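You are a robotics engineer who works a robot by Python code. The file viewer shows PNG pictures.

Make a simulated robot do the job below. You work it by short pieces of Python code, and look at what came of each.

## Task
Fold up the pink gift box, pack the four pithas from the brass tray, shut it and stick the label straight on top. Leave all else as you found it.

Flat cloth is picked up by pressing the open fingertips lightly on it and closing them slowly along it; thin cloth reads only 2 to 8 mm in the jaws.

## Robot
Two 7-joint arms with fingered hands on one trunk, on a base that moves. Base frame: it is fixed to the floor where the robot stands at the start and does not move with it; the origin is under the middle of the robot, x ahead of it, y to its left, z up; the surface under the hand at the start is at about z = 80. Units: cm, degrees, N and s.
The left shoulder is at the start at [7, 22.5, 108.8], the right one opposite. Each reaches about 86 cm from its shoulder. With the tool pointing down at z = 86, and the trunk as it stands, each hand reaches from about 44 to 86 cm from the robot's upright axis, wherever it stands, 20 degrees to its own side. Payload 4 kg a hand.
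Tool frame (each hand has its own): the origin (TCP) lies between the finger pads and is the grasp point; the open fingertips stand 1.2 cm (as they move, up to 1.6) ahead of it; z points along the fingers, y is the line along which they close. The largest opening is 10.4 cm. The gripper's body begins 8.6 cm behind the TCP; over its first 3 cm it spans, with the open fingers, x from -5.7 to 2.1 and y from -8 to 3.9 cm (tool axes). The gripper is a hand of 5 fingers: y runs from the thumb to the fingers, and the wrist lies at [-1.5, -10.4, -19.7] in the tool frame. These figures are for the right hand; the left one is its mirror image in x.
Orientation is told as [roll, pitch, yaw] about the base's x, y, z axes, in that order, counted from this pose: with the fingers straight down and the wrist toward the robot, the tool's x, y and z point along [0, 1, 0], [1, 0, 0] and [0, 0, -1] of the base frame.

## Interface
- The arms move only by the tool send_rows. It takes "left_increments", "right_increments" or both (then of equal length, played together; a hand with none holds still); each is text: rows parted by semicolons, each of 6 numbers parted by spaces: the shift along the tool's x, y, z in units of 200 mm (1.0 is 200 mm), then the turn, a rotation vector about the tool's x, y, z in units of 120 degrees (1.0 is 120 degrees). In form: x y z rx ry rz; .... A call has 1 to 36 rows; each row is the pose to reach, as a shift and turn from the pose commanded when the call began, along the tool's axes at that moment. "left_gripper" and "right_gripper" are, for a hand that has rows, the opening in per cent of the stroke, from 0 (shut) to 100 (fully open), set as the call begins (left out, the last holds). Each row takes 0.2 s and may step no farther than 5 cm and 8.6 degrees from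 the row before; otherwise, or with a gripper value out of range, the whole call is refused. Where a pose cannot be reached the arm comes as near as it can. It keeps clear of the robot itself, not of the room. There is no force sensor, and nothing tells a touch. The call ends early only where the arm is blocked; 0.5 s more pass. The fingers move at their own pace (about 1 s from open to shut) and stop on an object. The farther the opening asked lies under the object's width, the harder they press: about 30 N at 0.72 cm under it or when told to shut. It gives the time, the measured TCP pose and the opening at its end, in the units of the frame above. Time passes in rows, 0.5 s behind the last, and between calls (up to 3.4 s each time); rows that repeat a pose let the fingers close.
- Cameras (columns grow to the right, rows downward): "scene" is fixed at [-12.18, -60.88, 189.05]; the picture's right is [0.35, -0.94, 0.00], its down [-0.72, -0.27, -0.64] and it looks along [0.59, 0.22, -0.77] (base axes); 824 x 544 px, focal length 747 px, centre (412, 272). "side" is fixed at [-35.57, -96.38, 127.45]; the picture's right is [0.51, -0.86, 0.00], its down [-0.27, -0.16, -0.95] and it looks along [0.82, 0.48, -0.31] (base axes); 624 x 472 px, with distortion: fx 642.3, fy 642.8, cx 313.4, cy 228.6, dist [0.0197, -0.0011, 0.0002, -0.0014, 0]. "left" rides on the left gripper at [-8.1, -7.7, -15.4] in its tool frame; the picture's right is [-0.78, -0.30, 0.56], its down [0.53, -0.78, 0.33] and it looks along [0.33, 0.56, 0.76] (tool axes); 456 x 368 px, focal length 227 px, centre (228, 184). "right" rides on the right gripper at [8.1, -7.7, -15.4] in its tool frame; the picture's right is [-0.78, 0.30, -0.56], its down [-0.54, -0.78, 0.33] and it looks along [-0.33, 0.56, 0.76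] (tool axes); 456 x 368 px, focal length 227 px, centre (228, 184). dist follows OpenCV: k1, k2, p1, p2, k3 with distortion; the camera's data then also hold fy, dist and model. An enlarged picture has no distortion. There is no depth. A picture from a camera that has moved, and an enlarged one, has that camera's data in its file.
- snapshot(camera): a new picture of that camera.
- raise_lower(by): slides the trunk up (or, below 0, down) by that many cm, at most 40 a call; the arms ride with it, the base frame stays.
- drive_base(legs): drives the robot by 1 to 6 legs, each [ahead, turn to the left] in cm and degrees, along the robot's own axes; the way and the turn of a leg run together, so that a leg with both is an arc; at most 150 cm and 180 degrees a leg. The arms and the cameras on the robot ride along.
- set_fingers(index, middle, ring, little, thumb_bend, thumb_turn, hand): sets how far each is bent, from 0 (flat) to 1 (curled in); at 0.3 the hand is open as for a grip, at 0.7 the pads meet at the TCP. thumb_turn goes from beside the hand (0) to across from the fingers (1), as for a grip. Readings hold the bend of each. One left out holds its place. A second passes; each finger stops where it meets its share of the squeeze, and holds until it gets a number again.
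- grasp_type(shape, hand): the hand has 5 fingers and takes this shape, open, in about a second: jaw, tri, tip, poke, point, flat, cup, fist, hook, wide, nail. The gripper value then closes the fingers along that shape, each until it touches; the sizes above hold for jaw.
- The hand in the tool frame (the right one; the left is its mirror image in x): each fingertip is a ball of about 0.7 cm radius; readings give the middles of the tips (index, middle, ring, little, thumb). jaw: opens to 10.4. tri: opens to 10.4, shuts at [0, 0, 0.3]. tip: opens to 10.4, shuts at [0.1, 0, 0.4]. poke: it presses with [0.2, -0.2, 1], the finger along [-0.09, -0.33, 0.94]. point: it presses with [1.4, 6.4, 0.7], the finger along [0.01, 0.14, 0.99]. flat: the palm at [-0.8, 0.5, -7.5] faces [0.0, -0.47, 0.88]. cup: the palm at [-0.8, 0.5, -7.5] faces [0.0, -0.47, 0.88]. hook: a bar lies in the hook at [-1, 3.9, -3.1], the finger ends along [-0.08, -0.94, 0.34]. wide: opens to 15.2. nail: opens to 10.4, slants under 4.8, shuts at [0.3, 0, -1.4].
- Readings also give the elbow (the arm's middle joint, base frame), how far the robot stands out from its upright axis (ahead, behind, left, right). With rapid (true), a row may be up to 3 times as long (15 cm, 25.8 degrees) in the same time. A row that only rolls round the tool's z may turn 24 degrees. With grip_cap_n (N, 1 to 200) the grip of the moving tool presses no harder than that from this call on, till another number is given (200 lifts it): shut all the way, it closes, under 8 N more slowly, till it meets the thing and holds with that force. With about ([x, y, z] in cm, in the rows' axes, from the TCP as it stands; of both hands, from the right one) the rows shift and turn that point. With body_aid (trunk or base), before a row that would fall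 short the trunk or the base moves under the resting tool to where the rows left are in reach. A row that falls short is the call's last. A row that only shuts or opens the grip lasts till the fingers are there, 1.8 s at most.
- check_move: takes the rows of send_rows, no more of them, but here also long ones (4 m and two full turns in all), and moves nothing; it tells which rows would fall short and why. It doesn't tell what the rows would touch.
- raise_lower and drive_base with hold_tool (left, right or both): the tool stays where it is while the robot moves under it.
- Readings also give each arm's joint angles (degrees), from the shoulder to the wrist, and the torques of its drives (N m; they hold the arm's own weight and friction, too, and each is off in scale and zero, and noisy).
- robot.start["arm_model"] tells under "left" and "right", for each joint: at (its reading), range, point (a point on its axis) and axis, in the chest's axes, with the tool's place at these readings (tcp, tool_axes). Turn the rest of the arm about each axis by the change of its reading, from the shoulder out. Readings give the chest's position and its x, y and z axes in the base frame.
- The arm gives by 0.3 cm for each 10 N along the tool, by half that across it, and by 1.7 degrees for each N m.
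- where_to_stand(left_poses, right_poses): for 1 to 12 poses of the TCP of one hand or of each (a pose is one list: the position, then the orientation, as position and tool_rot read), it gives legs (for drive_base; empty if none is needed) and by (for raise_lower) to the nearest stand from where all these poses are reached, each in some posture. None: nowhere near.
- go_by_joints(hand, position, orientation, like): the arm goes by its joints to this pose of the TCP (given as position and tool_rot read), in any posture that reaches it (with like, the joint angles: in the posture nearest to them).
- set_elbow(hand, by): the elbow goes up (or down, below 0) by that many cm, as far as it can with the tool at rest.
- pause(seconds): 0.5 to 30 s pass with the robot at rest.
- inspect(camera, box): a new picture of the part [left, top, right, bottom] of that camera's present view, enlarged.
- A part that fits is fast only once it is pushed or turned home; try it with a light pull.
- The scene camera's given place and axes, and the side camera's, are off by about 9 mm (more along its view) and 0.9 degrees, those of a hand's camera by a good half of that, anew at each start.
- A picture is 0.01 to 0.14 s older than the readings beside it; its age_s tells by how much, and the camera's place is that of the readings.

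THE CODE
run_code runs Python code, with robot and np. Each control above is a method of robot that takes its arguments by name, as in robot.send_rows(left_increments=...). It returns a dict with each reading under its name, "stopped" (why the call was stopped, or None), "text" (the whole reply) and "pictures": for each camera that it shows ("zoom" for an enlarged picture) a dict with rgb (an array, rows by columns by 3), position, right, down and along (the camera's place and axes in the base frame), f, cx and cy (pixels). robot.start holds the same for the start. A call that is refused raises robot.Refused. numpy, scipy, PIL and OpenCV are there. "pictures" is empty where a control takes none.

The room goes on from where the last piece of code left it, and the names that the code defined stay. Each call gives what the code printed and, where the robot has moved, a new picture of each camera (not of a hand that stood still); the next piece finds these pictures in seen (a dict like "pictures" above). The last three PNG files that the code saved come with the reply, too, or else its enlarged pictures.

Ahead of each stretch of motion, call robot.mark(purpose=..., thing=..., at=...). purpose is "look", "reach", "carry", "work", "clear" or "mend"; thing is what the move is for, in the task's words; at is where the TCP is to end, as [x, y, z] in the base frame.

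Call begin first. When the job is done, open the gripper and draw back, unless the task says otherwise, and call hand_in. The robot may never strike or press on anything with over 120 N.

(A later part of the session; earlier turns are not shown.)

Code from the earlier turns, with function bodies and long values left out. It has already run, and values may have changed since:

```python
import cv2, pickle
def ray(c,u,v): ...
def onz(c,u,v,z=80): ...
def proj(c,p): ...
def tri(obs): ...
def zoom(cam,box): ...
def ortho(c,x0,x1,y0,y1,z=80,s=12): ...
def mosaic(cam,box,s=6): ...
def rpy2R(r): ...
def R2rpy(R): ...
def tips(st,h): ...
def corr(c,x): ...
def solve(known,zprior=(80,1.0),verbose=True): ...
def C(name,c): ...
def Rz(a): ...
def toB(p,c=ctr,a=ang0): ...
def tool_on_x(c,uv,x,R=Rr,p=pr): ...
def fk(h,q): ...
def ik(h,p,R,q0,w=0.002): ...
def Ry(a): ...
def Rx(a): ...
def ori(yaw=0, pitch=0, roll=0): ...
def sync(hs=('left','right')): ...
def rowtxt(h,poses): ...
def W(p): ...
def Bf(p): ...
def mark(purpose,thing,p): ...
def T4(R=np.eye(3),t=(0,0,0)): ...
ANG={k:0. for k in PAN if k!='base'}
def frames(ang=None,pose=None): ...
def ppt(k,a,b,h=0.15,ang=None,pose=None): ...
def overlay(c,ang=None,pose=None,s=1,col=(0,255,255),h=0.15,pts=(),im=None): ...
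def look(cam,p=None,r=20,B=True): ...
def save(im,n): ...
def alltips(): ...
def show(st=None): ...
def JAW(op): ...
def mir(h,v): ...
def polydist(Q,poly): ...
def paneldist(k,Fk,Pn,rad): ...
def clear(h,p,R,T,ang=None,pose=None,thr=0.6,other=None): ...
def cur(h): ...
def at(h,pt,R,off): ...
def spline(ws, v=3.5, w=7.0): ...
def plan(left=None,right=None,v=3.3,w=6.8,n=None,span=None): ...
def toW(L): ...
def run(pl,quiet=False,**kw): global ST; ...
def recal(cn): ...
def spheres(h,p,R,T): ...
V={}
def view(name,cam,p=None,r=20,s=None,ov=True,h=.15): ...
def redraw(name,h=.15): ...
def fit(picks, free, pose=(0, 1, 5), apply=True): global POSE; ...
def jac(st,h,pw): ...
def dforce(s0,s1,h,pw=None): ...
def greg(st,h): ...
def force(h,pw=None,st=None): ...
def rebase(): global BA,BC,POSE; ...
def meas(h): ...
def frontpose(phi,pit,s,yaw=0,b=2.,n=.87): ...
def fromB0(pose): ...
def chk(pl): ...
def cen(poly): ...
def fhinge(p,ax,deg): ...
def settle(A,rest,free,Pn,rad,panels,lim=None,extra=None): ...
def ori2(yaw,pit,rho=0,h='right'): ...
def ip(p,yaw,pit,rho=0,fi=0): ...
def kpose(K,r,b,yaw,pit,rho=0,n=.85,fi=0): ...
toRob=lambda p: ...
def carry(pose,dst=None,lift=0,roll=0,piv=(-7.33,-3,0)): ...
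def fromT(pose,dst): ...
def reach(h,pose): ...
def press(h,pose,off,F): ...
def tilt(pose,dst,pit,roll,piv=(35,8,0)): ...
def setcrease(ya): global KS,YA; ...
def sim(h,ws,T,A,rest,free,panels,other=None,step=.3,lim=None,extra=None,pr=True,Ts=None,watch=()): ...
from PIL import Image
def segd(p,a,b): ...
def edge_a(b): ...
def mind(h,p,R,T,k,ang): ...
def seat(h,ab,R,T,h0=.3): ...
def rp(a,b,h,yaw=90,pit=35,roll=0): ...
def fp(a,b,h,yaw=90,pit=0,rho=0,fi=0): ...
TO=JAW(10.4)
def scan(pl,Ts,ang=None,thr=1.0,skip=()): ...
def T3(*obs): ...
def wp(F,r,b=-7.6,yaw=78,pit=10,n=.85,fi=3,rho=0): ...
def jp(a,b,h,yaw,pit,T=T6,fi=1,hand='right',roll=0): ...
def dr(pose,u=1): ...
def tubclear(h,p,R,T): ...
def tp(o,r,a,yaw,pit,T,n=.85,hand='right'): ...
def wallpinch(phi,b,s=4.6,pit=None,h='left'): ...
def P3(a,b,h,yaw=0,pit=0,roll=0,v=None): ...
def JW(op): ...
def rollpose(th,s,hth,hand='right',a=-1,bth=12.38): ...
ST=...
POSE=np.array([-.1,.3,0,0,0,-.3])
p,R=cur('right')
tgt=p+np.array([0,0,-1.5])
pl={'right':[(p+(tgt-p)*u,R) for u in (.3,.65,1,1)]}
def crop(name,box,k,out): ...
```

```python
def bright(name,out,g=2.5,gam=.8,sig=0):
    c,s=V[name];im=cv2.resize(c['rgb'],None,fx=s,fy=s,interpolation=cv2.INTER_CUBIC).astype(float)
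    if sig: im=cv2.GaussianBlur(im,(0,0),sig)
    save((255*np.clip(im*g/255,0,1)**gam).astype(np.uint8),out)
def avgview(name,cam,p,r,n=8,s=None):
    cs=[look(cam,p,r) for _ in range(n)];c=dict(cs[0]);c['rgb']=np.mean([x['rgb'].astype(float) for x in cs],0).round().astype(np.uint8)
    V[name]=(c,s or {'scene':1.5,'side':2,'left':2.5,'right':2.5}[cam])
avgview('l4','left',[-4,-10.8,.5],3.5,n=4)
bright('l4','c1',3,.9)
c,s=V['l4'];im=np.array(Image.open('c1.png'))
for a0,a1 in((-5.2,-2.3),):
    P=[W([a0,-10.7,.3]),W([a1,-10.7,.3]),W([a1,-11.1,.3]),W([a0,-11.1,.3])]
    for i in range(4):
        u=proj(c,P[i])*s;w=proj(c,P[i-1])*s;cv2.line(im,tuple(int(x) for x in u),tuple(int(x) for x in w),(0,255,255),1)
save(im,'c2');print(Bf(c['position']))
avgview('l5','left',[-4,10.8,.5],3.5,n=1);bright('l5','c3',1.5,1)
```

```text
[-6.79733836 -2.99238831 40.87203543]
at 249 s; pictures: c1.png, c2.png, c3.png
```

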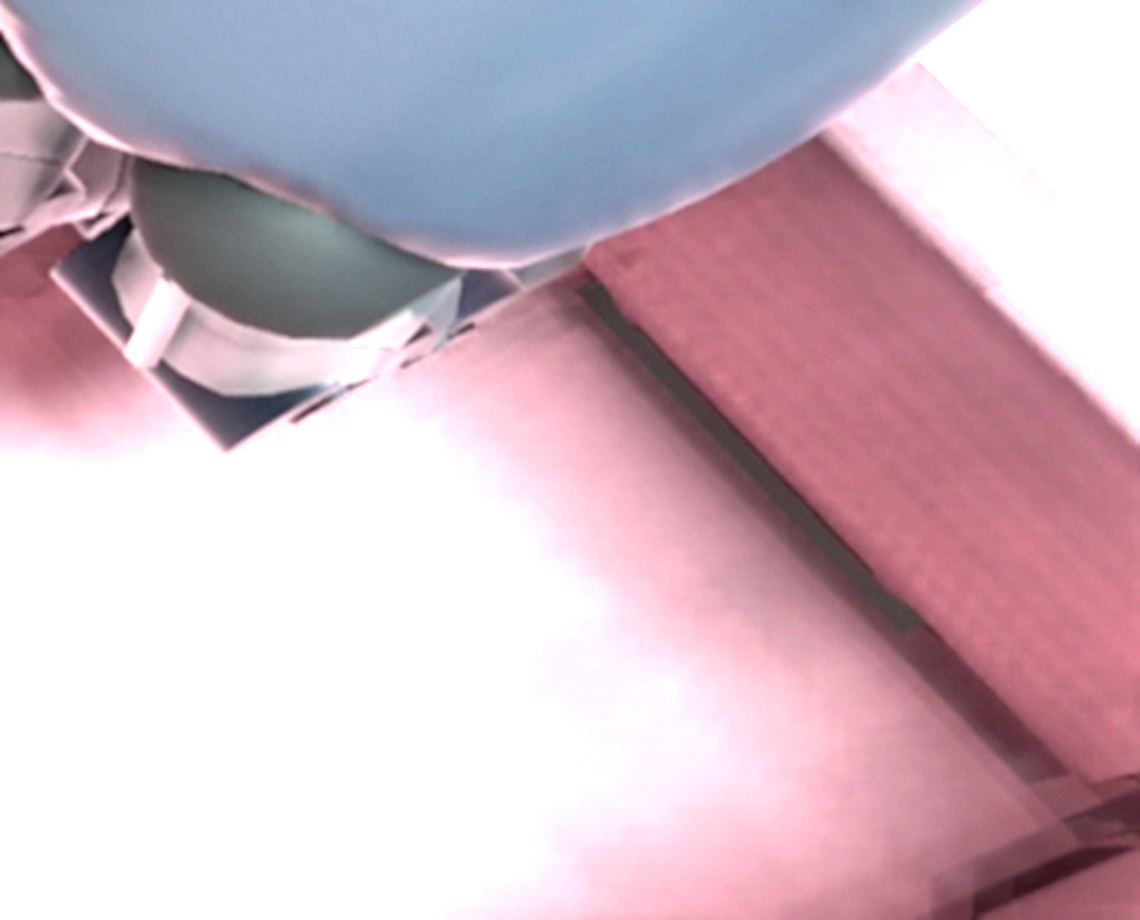

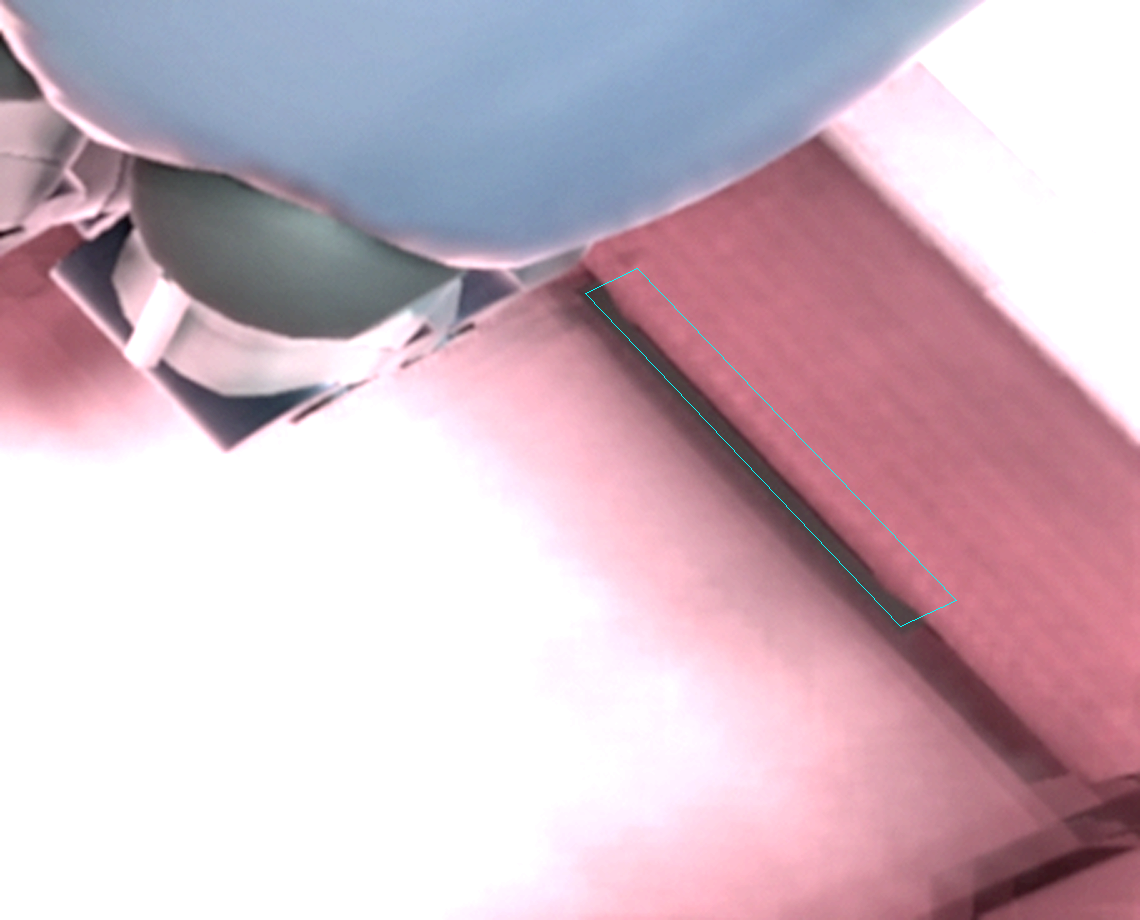

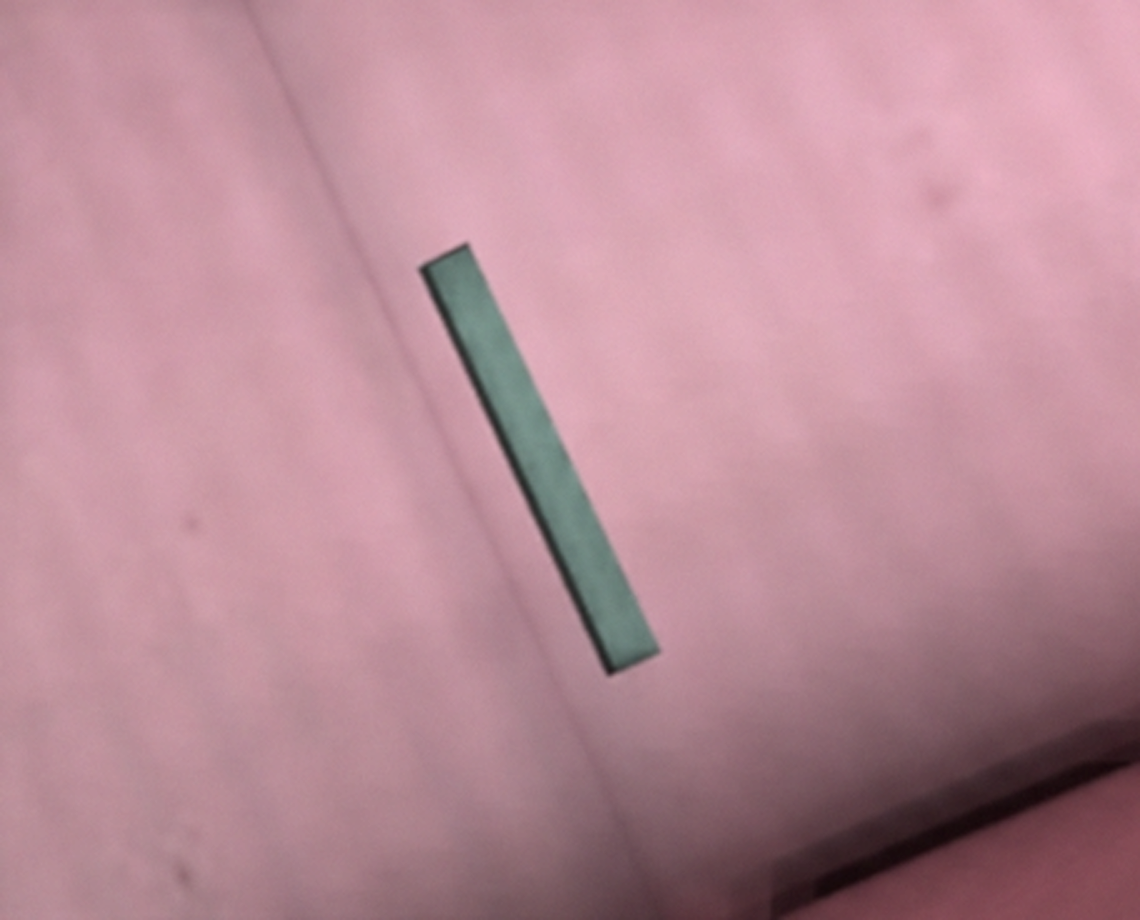

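```python
p,R=cur('right')
tgt=p+np.array([0,0.1,0.25])
mark('work','pink gift box: seat the right wall tabs',tgt)
pl={'right':[(p+(tgt-p)*u,R) for u in (.5,1,1,1)]}
if chk(pl):
    run(pl,right_gripper=0,grip_cap_n=4)
    print(force('right'))
    avgview('l4','left',[-4,-10.8,.5],3.5,n=2);bright('l4','c1',3,.9)
    view('d3','side',[-5,-11,4],8,ov=False);crop('d3',(510,250,650,390),7,'c2')
```

```text
4 rows: ok
t 250.5 stopped None
left B [ 0.98  4.73 26.59] rpy [-0.3  0.1 -2.3] err [ 0.25  0.07 -0.01] [-0.3  0.1 -0.1] open 10.19 jaw [0.35, 0.3, 0.3, 0.3, 0.3, 0.97]
   tips [[6.0, 4.04, 26.05], [6.84, 5.59, 26.18], [7.0, 7.39, 26.59], [6.82, 8.8, 28.36], [-4.99, 5.0, 26.42]]
   q [103.8, 25.8, -83.2, 131.9, 71.6, -99.8, 101.8] tau [11.91, -0.74, 5.07, -2.12, -0.65, -0.2, -0.05]
right B [ -0.94 -11.66   2.01] rpy [ 0.   4.9 90.8] err [-0.11  0.1   0.28] [ 0.1 -0.1  0. ] open 1.16 jaw [0.66, 0.65, 0.64, 0.68, 0.67, 1.0]
   tips [[-1.56, -10.27, 1.58], [0.13, -10.3, 1.54], [1.84, -10.06, 1.93], [3.33, -10.34, 3.07], [-0.9, -12.41, 1.92]]
   q [22.3, 40.3, -35.2, 118.6, 69.9, -84.4, -42.0] tau [7.83, 8.8, 3.76, 1.7, 0.25, 0.14, -0.19]
(array([-0.3, -1.9, -2.5]), array([ 0.07,  2.84,  0.15, -0.94,  0.2 ,  0.06, -0.12]))
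at 250 s; pictures: scene, right, side, c1.png, d3.png, c2.png
```

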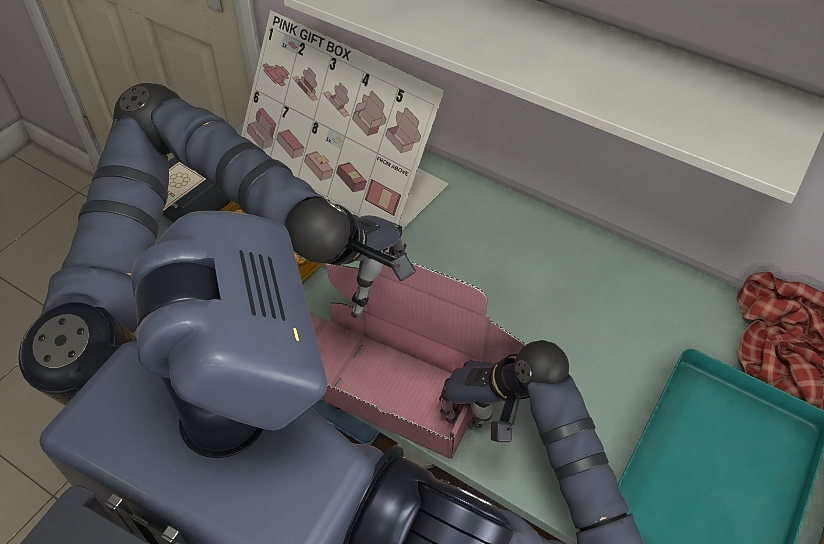

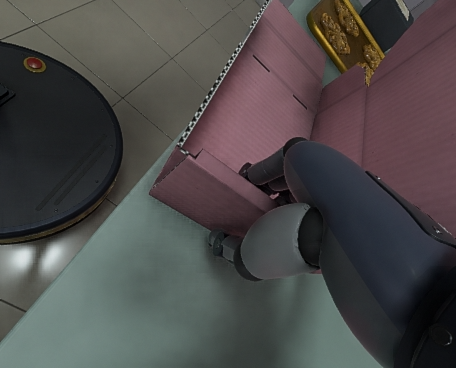

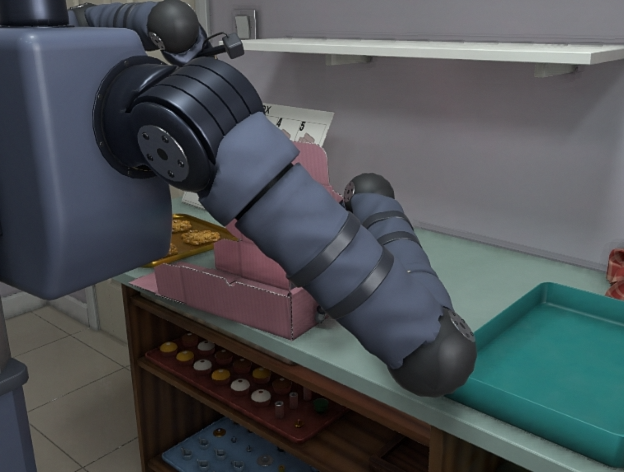

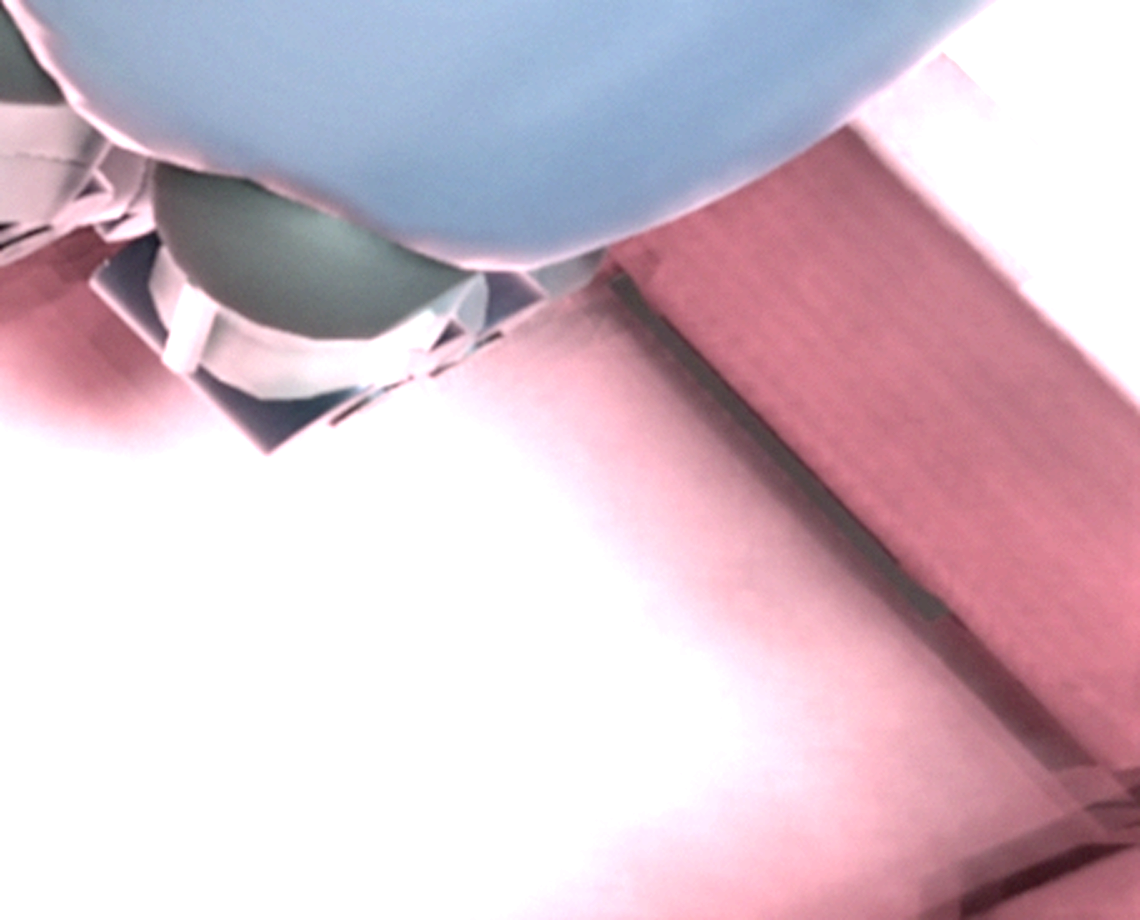

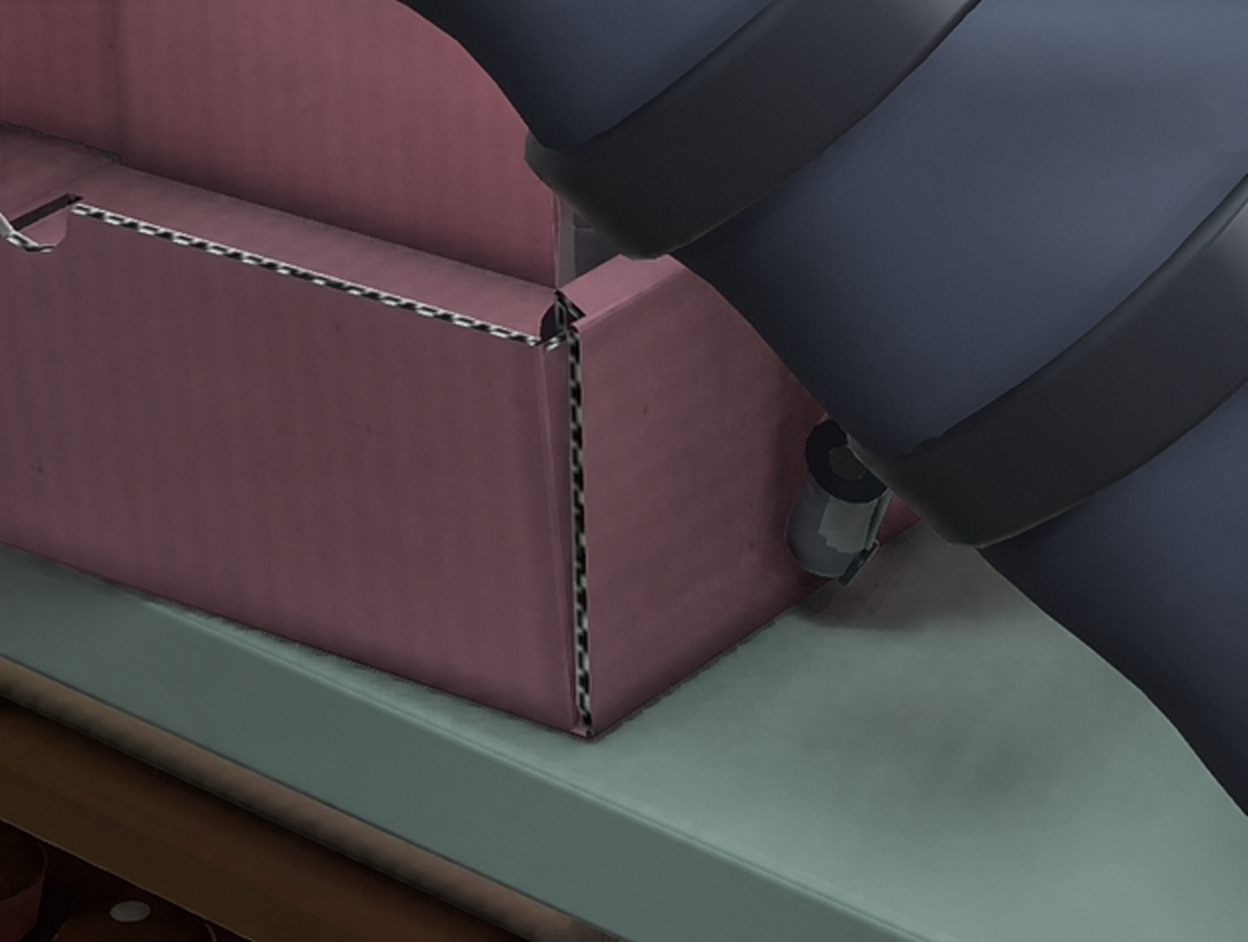

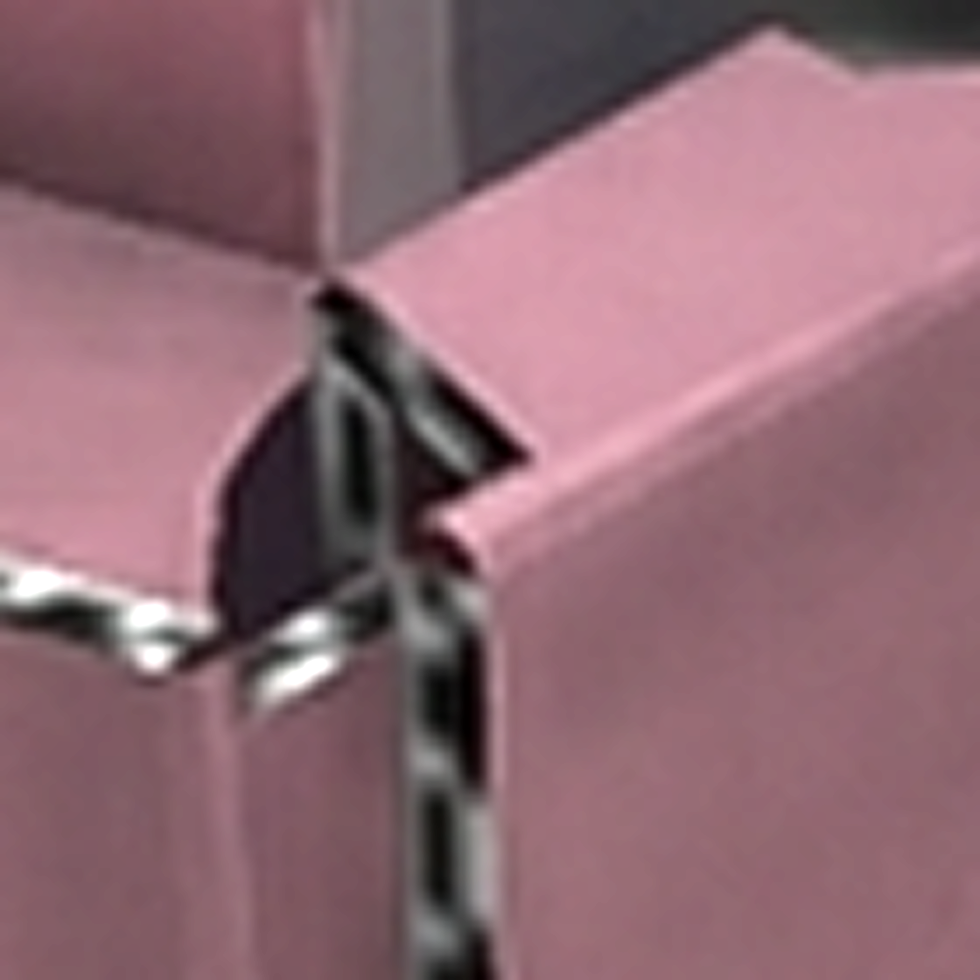

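```python
ANG['rR']=63;ANG['iR']=117
PT=np.array([1.4,6.3,0.0])
TP=np.array([PT,[-1.0,-1.0,-3.0],[-2.6,-1.0,-3.2],[-4.0,-.5,-3.8],[0,-.5,-2]])
def ptp(a,b,h,yaw,pit=0,hand='left',roll=0): return at(hand,[a,b,h],ori(yaw,pit,roll),PT)
TR=np.array(ST['right_fingertips'])
oth=spheres('right',*meas('right'),TR)
for yaw in(-35,-45,-55,-65):
  for pit in (0,8):
    P=ptp(-5.2,-11.1,8.8,yaw,pit);P2=ptp(-5.4,-11.1,12.0,yaw,pit)
    print(yaw,pit,clear('left',*P,TP,thr=2.5,other=oth),'|',clear('left',*P2,TO,thr=2.5,other=oth),reach('left',P),(P[0]+P[1]@mir('left',[-1.5,-10.4,-19.7])).round(1))
```

```text
-35 0 {'F': ('index_tip', 2.03), 'eFR': ('index_tip', 0.61), 'oR': ('index_tip', 0.33), 'rR': ('index_tip', -0.13), 'iR': ('index_tip', -0.0), 'hand': ('index', 'palm', 1.52)} | {'hand': ('middle_tip', 'palm', 0.89)} 29.4 [-17.2   0.9  28.5]
-35 8 {'F': ('index_tip', 2.03), 'eFR': ('index_tip', 0.61), 'oR': ('index_tip', 0.33), 'rR': ('index_tip', -0.13), 'iR': ('index_tip', -0.0), 'hand': ('index', 'palm', 1.74)} | {'hand': ('middle_tip', 'palm', 0.81)} 28.2 [-19.3   2.3  26. ]
-45 0 {'F': ('index_tip', 2.03), 'eFR': ('index_tip', 0.61), 'oR': ('index_tip', 0.33), 'rR': ('index_tip', -0.13), 'iR': ('index_tip', -0.0), 'hand': ('index', 'palm', 1.49)} | {'hand': ('ring_tip', 'palm', 0.45)} 29.1 [-15.    2.8  28.5]
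-45 8 {'F': ('thumb_tip', 1.8), 'eFR': ('index_tip', 0.61), 'oR': ('index_tip', 0.33), 'rR': ('index_tip', -0.13), 'iR': ('index_tip', -0.0), 'hand': ('index', 'palm', 1.68)} | {'hand': ('ring_tip', 'palm', 0.41)} 27.7 [-16.8   4.6  26. ]
-55 0 {'F': ('index_tip', 2.03), 'eFR': ('index_tip', 0.61), 'oR': ('index_tip', 0.33), 'rR': ('index_tip', -0.13), 'iR': ('index_tip', -0.0), 'hand': ('index', 'palm', 1.45)} | {'hand': ('ring_tip', 'palm', 0.02)} 29.6 [-12.4   4.2  28.5]
-55 8 {'F': ('thumb_tip', 1.5), 'eFR': ('index_tip', 0.61), 'oR': ('index_tip', 0.33), 'rR': ('index_tip', -0.13), 'iR': ('index_tip', -0.0), 'hand': ('index', 'palm', 1.6)} | {'hand': ('ring_tip', 'palm', -0.02)} 28.2 [-13.9   6.4  26. ]
-65 0 {'F': ('index_tip', 2.03), 'eFR': ('index_tip', 0.61), 'oR': ('index_tip', 0.33), 'rR': ('index_tip', -0.13), 'iR': ('index_tip', -0.0), 'hand': ('index', 'palm', 1.41)} | {'hand': ('ring_tip', 'palm', -0.36)} 30.9 [-9.6  5.3 28.5]
-65 8 {'F': ('thumb_tip', 1.61), 'eFR': ('index_tip', 0.61), 'oR': ('index_tip', 0.33), 'rR': ('index_tip', -0.13), 'iR': ('index_tip', -0.0), 'hand': ('index', 'palm', 1.52)} | {'F': ('thumb_tip', 2.16), 'hand': ('ring_tip', 'palm', -0.38)} 29.5 [-10.7   7.6  26. ]
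at 250 s; pictures: none, as the robot has not moved
```

```python
H1=ptp(-5.9,-11.1,12.2,-40,2)
ws=[P3(0.6,4.4,29.2,-4,0),P3(-0.8,3.0,30.8,-9,0),P3(-4.5,-0.5,28.5,-20,1),(H1[0]+[-0.3,1.6,7],ori(-34,2)),H1]
pl=plan(left=ws)
scan(pl,{'left':TO,'right':TR},thr=1.0)
print([reach('left',x) for x in pl['left']])
if chk(pl):
    mark('reach','pink gift box: top of the right wall',H1[0])
    if run(pl):
        ST=robot.grasp_type(shape='point',hand='left');show();print(ST['left_fingertips'])
        view('l1','left',[-5.5,-11,9],5,ov=True);view('r1','right',[-5.5,-11,9],5,ov=True);view('s1','scene',[-3,-8,6],12,ov=True)
```

```text
0 {'l': {'tuck': ('index_tip', 0.36)}}
9 {'l': {'hand': ('ring_tip', 'palm', 1.06)}}
[30.4, 30.8, 29.7, 28.4, 27.1, 25.9, 25.4, 25.8, 26.7, 27.4]
10 rows: ok
t 253.1 stopped None
left B [-9.77 -6.08 12.03] rpy [ -0.1  -2.1 -40. ] err [ 0.05 -0.1   0.05] [-0.1 -0.   0. ] open 10.32 jaw [0.31, 0.3, 0.3, 0.3, 0.3, 0.97]
   tips [[-5.82, -10.17, 11.97], [-4.6, -8.99, 11.85], [-3.39, -7.65, 12.27], [-2.72, -6.38, 14.03], [-14.32, -2.23, 11.64]]
   q [90.3, 7.0, -105.6, 136.9, 39.2, -82.6, 98.2] tau [11.97, -0.07, 5.31, 0.75, -0.73, -0.26, 0.0]
right B [ -0.96 -11.69   1.89] rpy [ 0.   5.  90.8] err [-0.13  0.07  0.16] [ 0.  -0.1  0. ] open 0.97 jaw [0.65, 0.65, 0.64, 0.69, 0.67, 1.0]
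   tips [[-1.62, -10.47, 1.42], [0.11, -10.33, 1.42], [1.83, -10.09, 1.81], [3.26, -10.38, 2.94], [-0.93, -12.64, 1.8]]
   q [22.1, 40.2, -35.3, 118.3, 69.6, -84.1, -42.3] tau [8.7, 7.6, 3.96, 2.44, 0.49, 0.45, -0.09]
t 254.7 stopped None
left B [-9.75 -6.07 11.99] rpy [  0.1  -2.1 -40.1] err [ 0.07 -0.08  0.01] [ 0.  -0.1 -0.1] open 0.0 point [0.25, 0.96, 0.98, 0.96, 0.97, 0.58]
   tips [[-5.54, -11.49, 12.44], [-9.97, -4.72, 17.2], [-9.2, -3.52, 17.87], [-8.41, -2.53, 18.01], [-8.49, -9.63, 14.93]]
   q [90.3, 6.9, -105.7, 136.9, 39.1, -82.7, 98.1] tau [11.85, 0.02, 5.48, 0.31, -0.7, -0.08, -0.08]
right B [ -0.98 -11.7    1.85] rpy [ 0.1  5.  90.8] err [-0.14  0.05  0.12] [-0.  0.  0.] open 0.96 jaw [0.65, 0.65, 0.64, 0.69, 0.67, 1.0]
   tips [[-1.64, -10.48, 1.38], [0.09, -10.34, 1.37], [1.81, -10.1, 1.76], [3.24, -10.4, 2.89], [-0.95, -12.65, 1.76]]
   q [22.0, 40.2, -35.3, 118.3, 69.6, -84.0, -42.4] tau [9.52, 6.47, 4.05, 2.34, 0.44, 0.53, -0.08]
[[-1.44, 6.73, -0.2], [0.9, -0.84, -5.24], [2.31, -1.0, -5.91], [3.58, -1.03, -6.05], [-1.91, 3.36, -2.82]]
at 255 s; pictures: scene, left, side, l1.png, r1.png, s1.png
```

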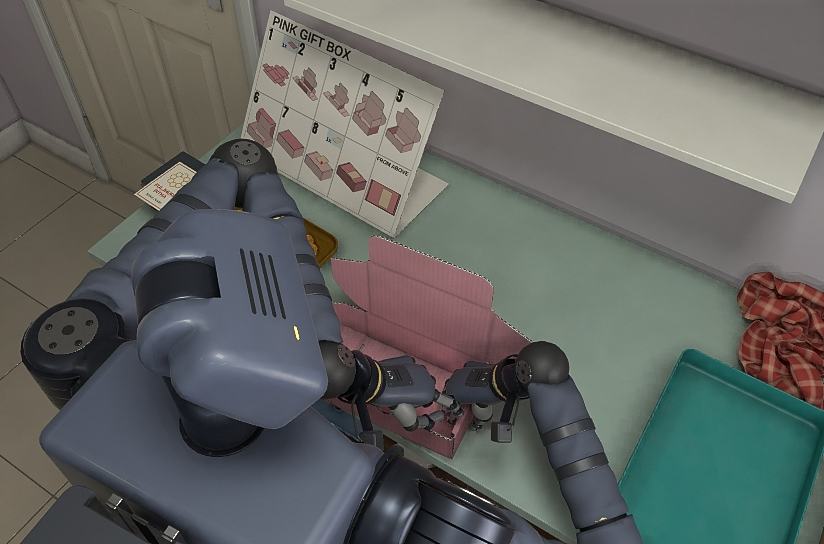

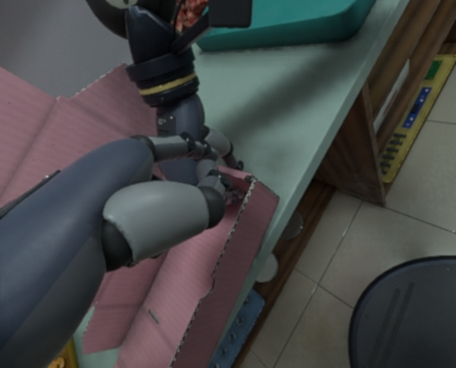

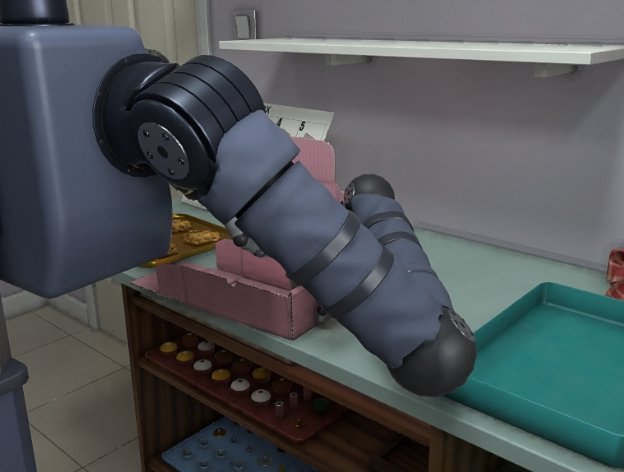

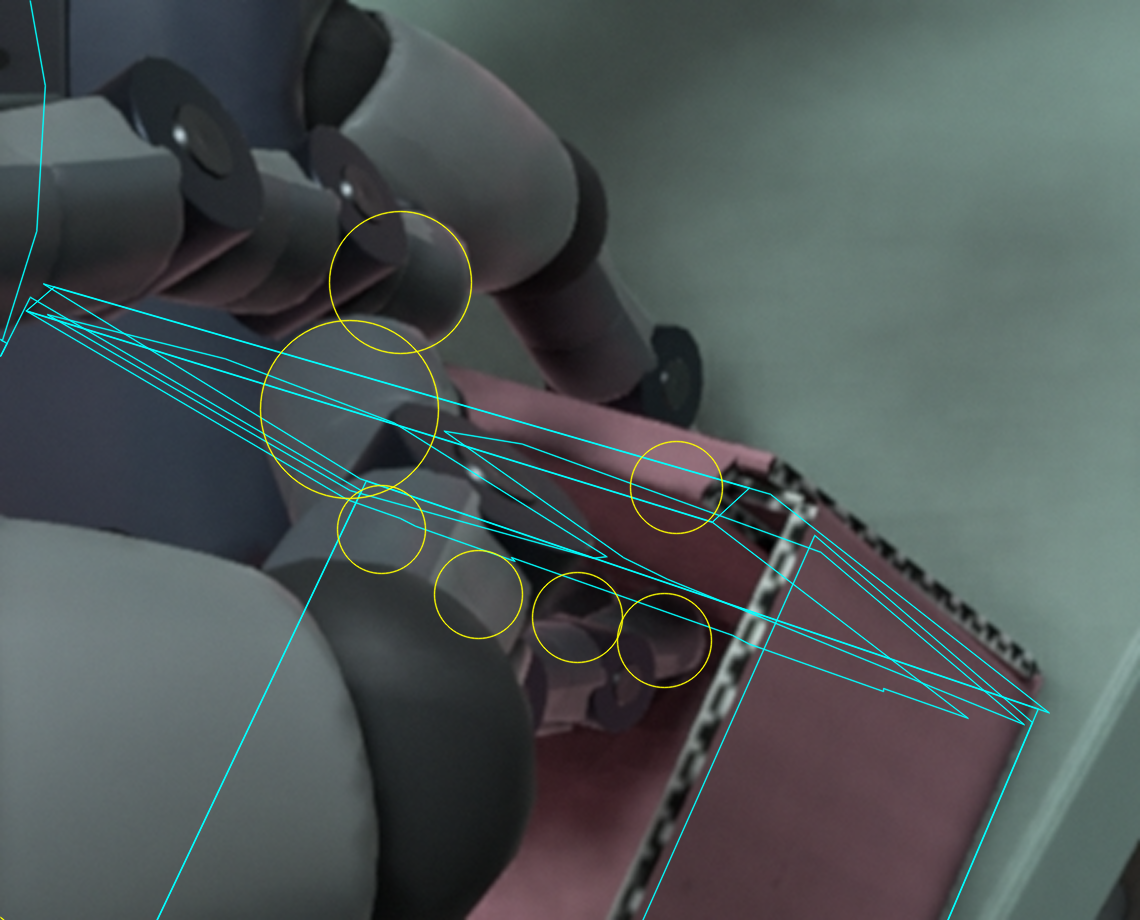

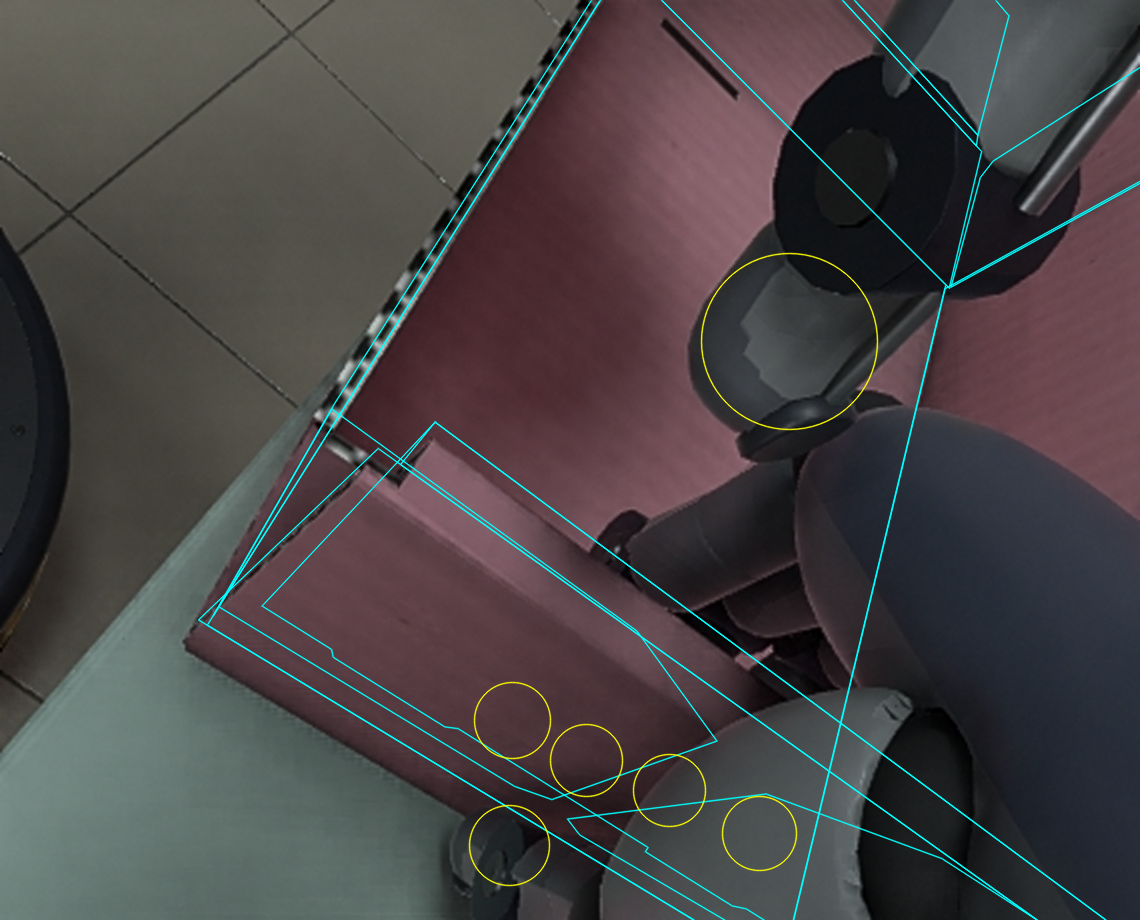

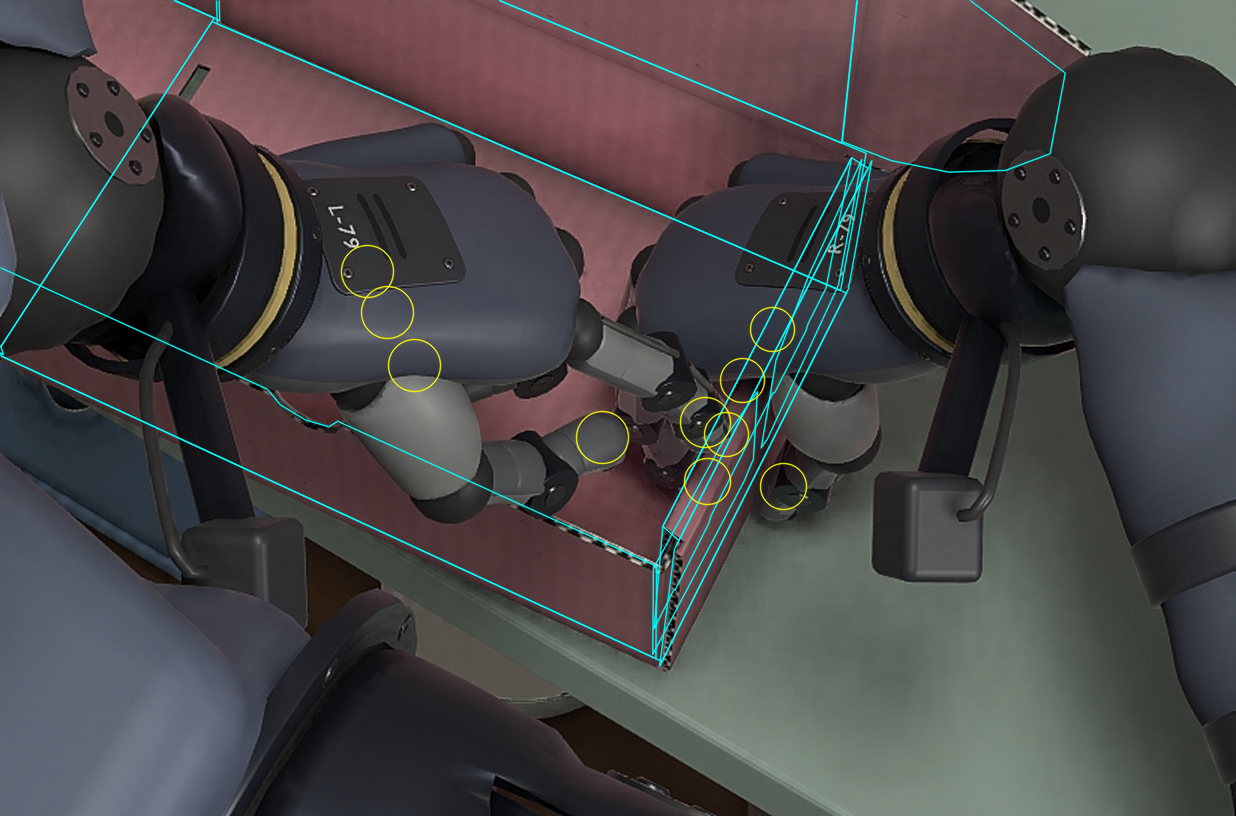

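```python
print(T3(('l1',706,496),('r1',433,441)),T3(('l1',778,462),('r1',360,475)),T3(('l1',1037,676),('r1',187,644)),T3(('l1',800,506),('r1',326,414)))
print(Bf(V['l1'][0]['position']),Bf(V['r1'][0]['position']))
fit([('l1','oR',(-7.2,-19.17,.15),(780,466)),('l1','oR',(-7.2,-11.5,.15),(1037,675)),('r1','oR',(-7.2,-19.17,.15),(362,472)),('r1','oR',(-7.2,-11.5,.15),(189,641)),('r1','base',(-2.3,10.9,.3),(738,96)),('r1','base',(-5.15,10.9,.3),(663,21)),('s1','base',(5.15,10.9,.3),(203,67)),('l1','F',(-14.57,-11.2,.15),(802,506)),('r1','F',(-14.57,-11.2,.15),(327,415))],['oR','F'],apply=False)
```

```text
(array([ -6.75, -11.27,   8.2 ]), [0.05, 0.05]) (array([ -7.19, -11.94,   7.84]), [0.05, 0.05]) (array([ -7.07, -11.96,   0.41]), [0.13, 0.13]) (array([ -7.79, -11.55,   7.9 ]), [0.11, 0.11])
[-20.79965468  -7.39607286  25.777526  ] [ -8.62238312 -17.8133465   17.395443  ]
pose [ 0.   -0.28  0.    0.    0.    0.46] {'oR': 89.6, 'F': 84.0} res [0.05 0.27 0.12 0.08 0.08 0.07 0.21 0.16 0.13]
at 255 s; pictures: none, as the robot has not moved
```

```python
POSE[1]=-0.3;POSE[5]=0.4
PT=np.array([1.44,6.73,-0.2]);TP=np.array([PT,[-.9,-.84,-5.24],[-2.31,-1,-5.9],[-3.58,-1,-6.05],[1.91,3.36,-2.82]])
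oth=spheres('right',*meas('right'),np.array(ST['right_fingertips']))
C0=ptp(-5.5,-11.28,8.9,-40,-3)
print(clear('left',*C0,TP,thr=2.5,other=oth),reach('left',C0))
C1=press('left',C0,PT,[0,0,-22]);C1h=press('left',C0,PT,[0,0,-11])
print(at('left',[0,0,0],C1[1],PT)[0]*-1+C1[0])
pl=plan(left=[ptp(-5.6,-11.3,10.3,-40,-1.5),C0],v=1.6)
pl['left']+= [press('left',C0,PT,[0,0,-6]),press('left',C0,PT,[0,0,-14]),C1,C1]
if chk(pl):
    mark('work','pink gift box: press the right wall top down till the tabs click',C0[0])
    run(pl);print(force('left',W([-5.5,-11.3,8.2])))
    view('r1','right',[-5.5,-11,8],4,ov=False);view('d3','side',[-5,-11,4],8,ov=False);view('l1','left',[-5.5,-11,7],5,ov=False)
```

```text
{'F': ('index_tip', 1.74), 'eFR': ('index_tip', 0.74), 'oR': ('index_tip', 0.48), 'rR': ('index_tip', -0.02), 'iR': ('index_tip', 0.1), 'hand': ('index', 'palm', 1.77)} 29.4
[ -6.21437169 -10.36706091   7.04857098]
7 rows: ok
t 256.6 stopped None
left B [-10.34  -5.44   8.69] rpy [  0.1   3.4 -40. ] err [ 0.08 -0.48  1.03] [-2.7 -2.2  0. ] open 0.0 point [0.23, 1.0, 1.0, 1.0, 0.99, 0.87]
   tips [[-5.95, -10.96, 8.52], [-10.05, -4.55, 14.52], [-9.27, -3.18, 15.11], [-8.46, -2.2, 15.32], [-8.94, -8.88, 11.26]]
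   q [88.1, 6.7, -109.1, 133.5, 40.9, -79.2, 96.3] tau [6.48, 0.14, -1.92, -0.61, 1.9, -0.31, -0.23]
right B [ -1.13 -11.71   1.88] rpy [ 0.   5.2 90.7] err [-0.29  0.05  0.15] [-0.2 -0.1 -0.1] open 0.92 jaw [0.66, 0.65, 0.64, 0.68, 0.67, 1.0]
   tips [[-1.79, -10.48, 1.4], [-0.06, -10.42, 1.36], [1.66, -10.11, 1.79], [2.99, -10.35, 3.02], [-1.13, -12.61, 1.65]]
   q [22.0, 40.2, -35.3, 118.2, 69.6, -84.0, -42.4] tau [9.22, 5.97, 3.85, 2.79, 0.7, 0.59, -0.03]
(array([  1.8,  -1.7, -19.2]), array([-1.79, -0.15,  0.01,  0.14, -0.03, -0.02,  0.05]))
at 257 s; pictures: scene, left, side, r1.png, d3.png, l1.png
```

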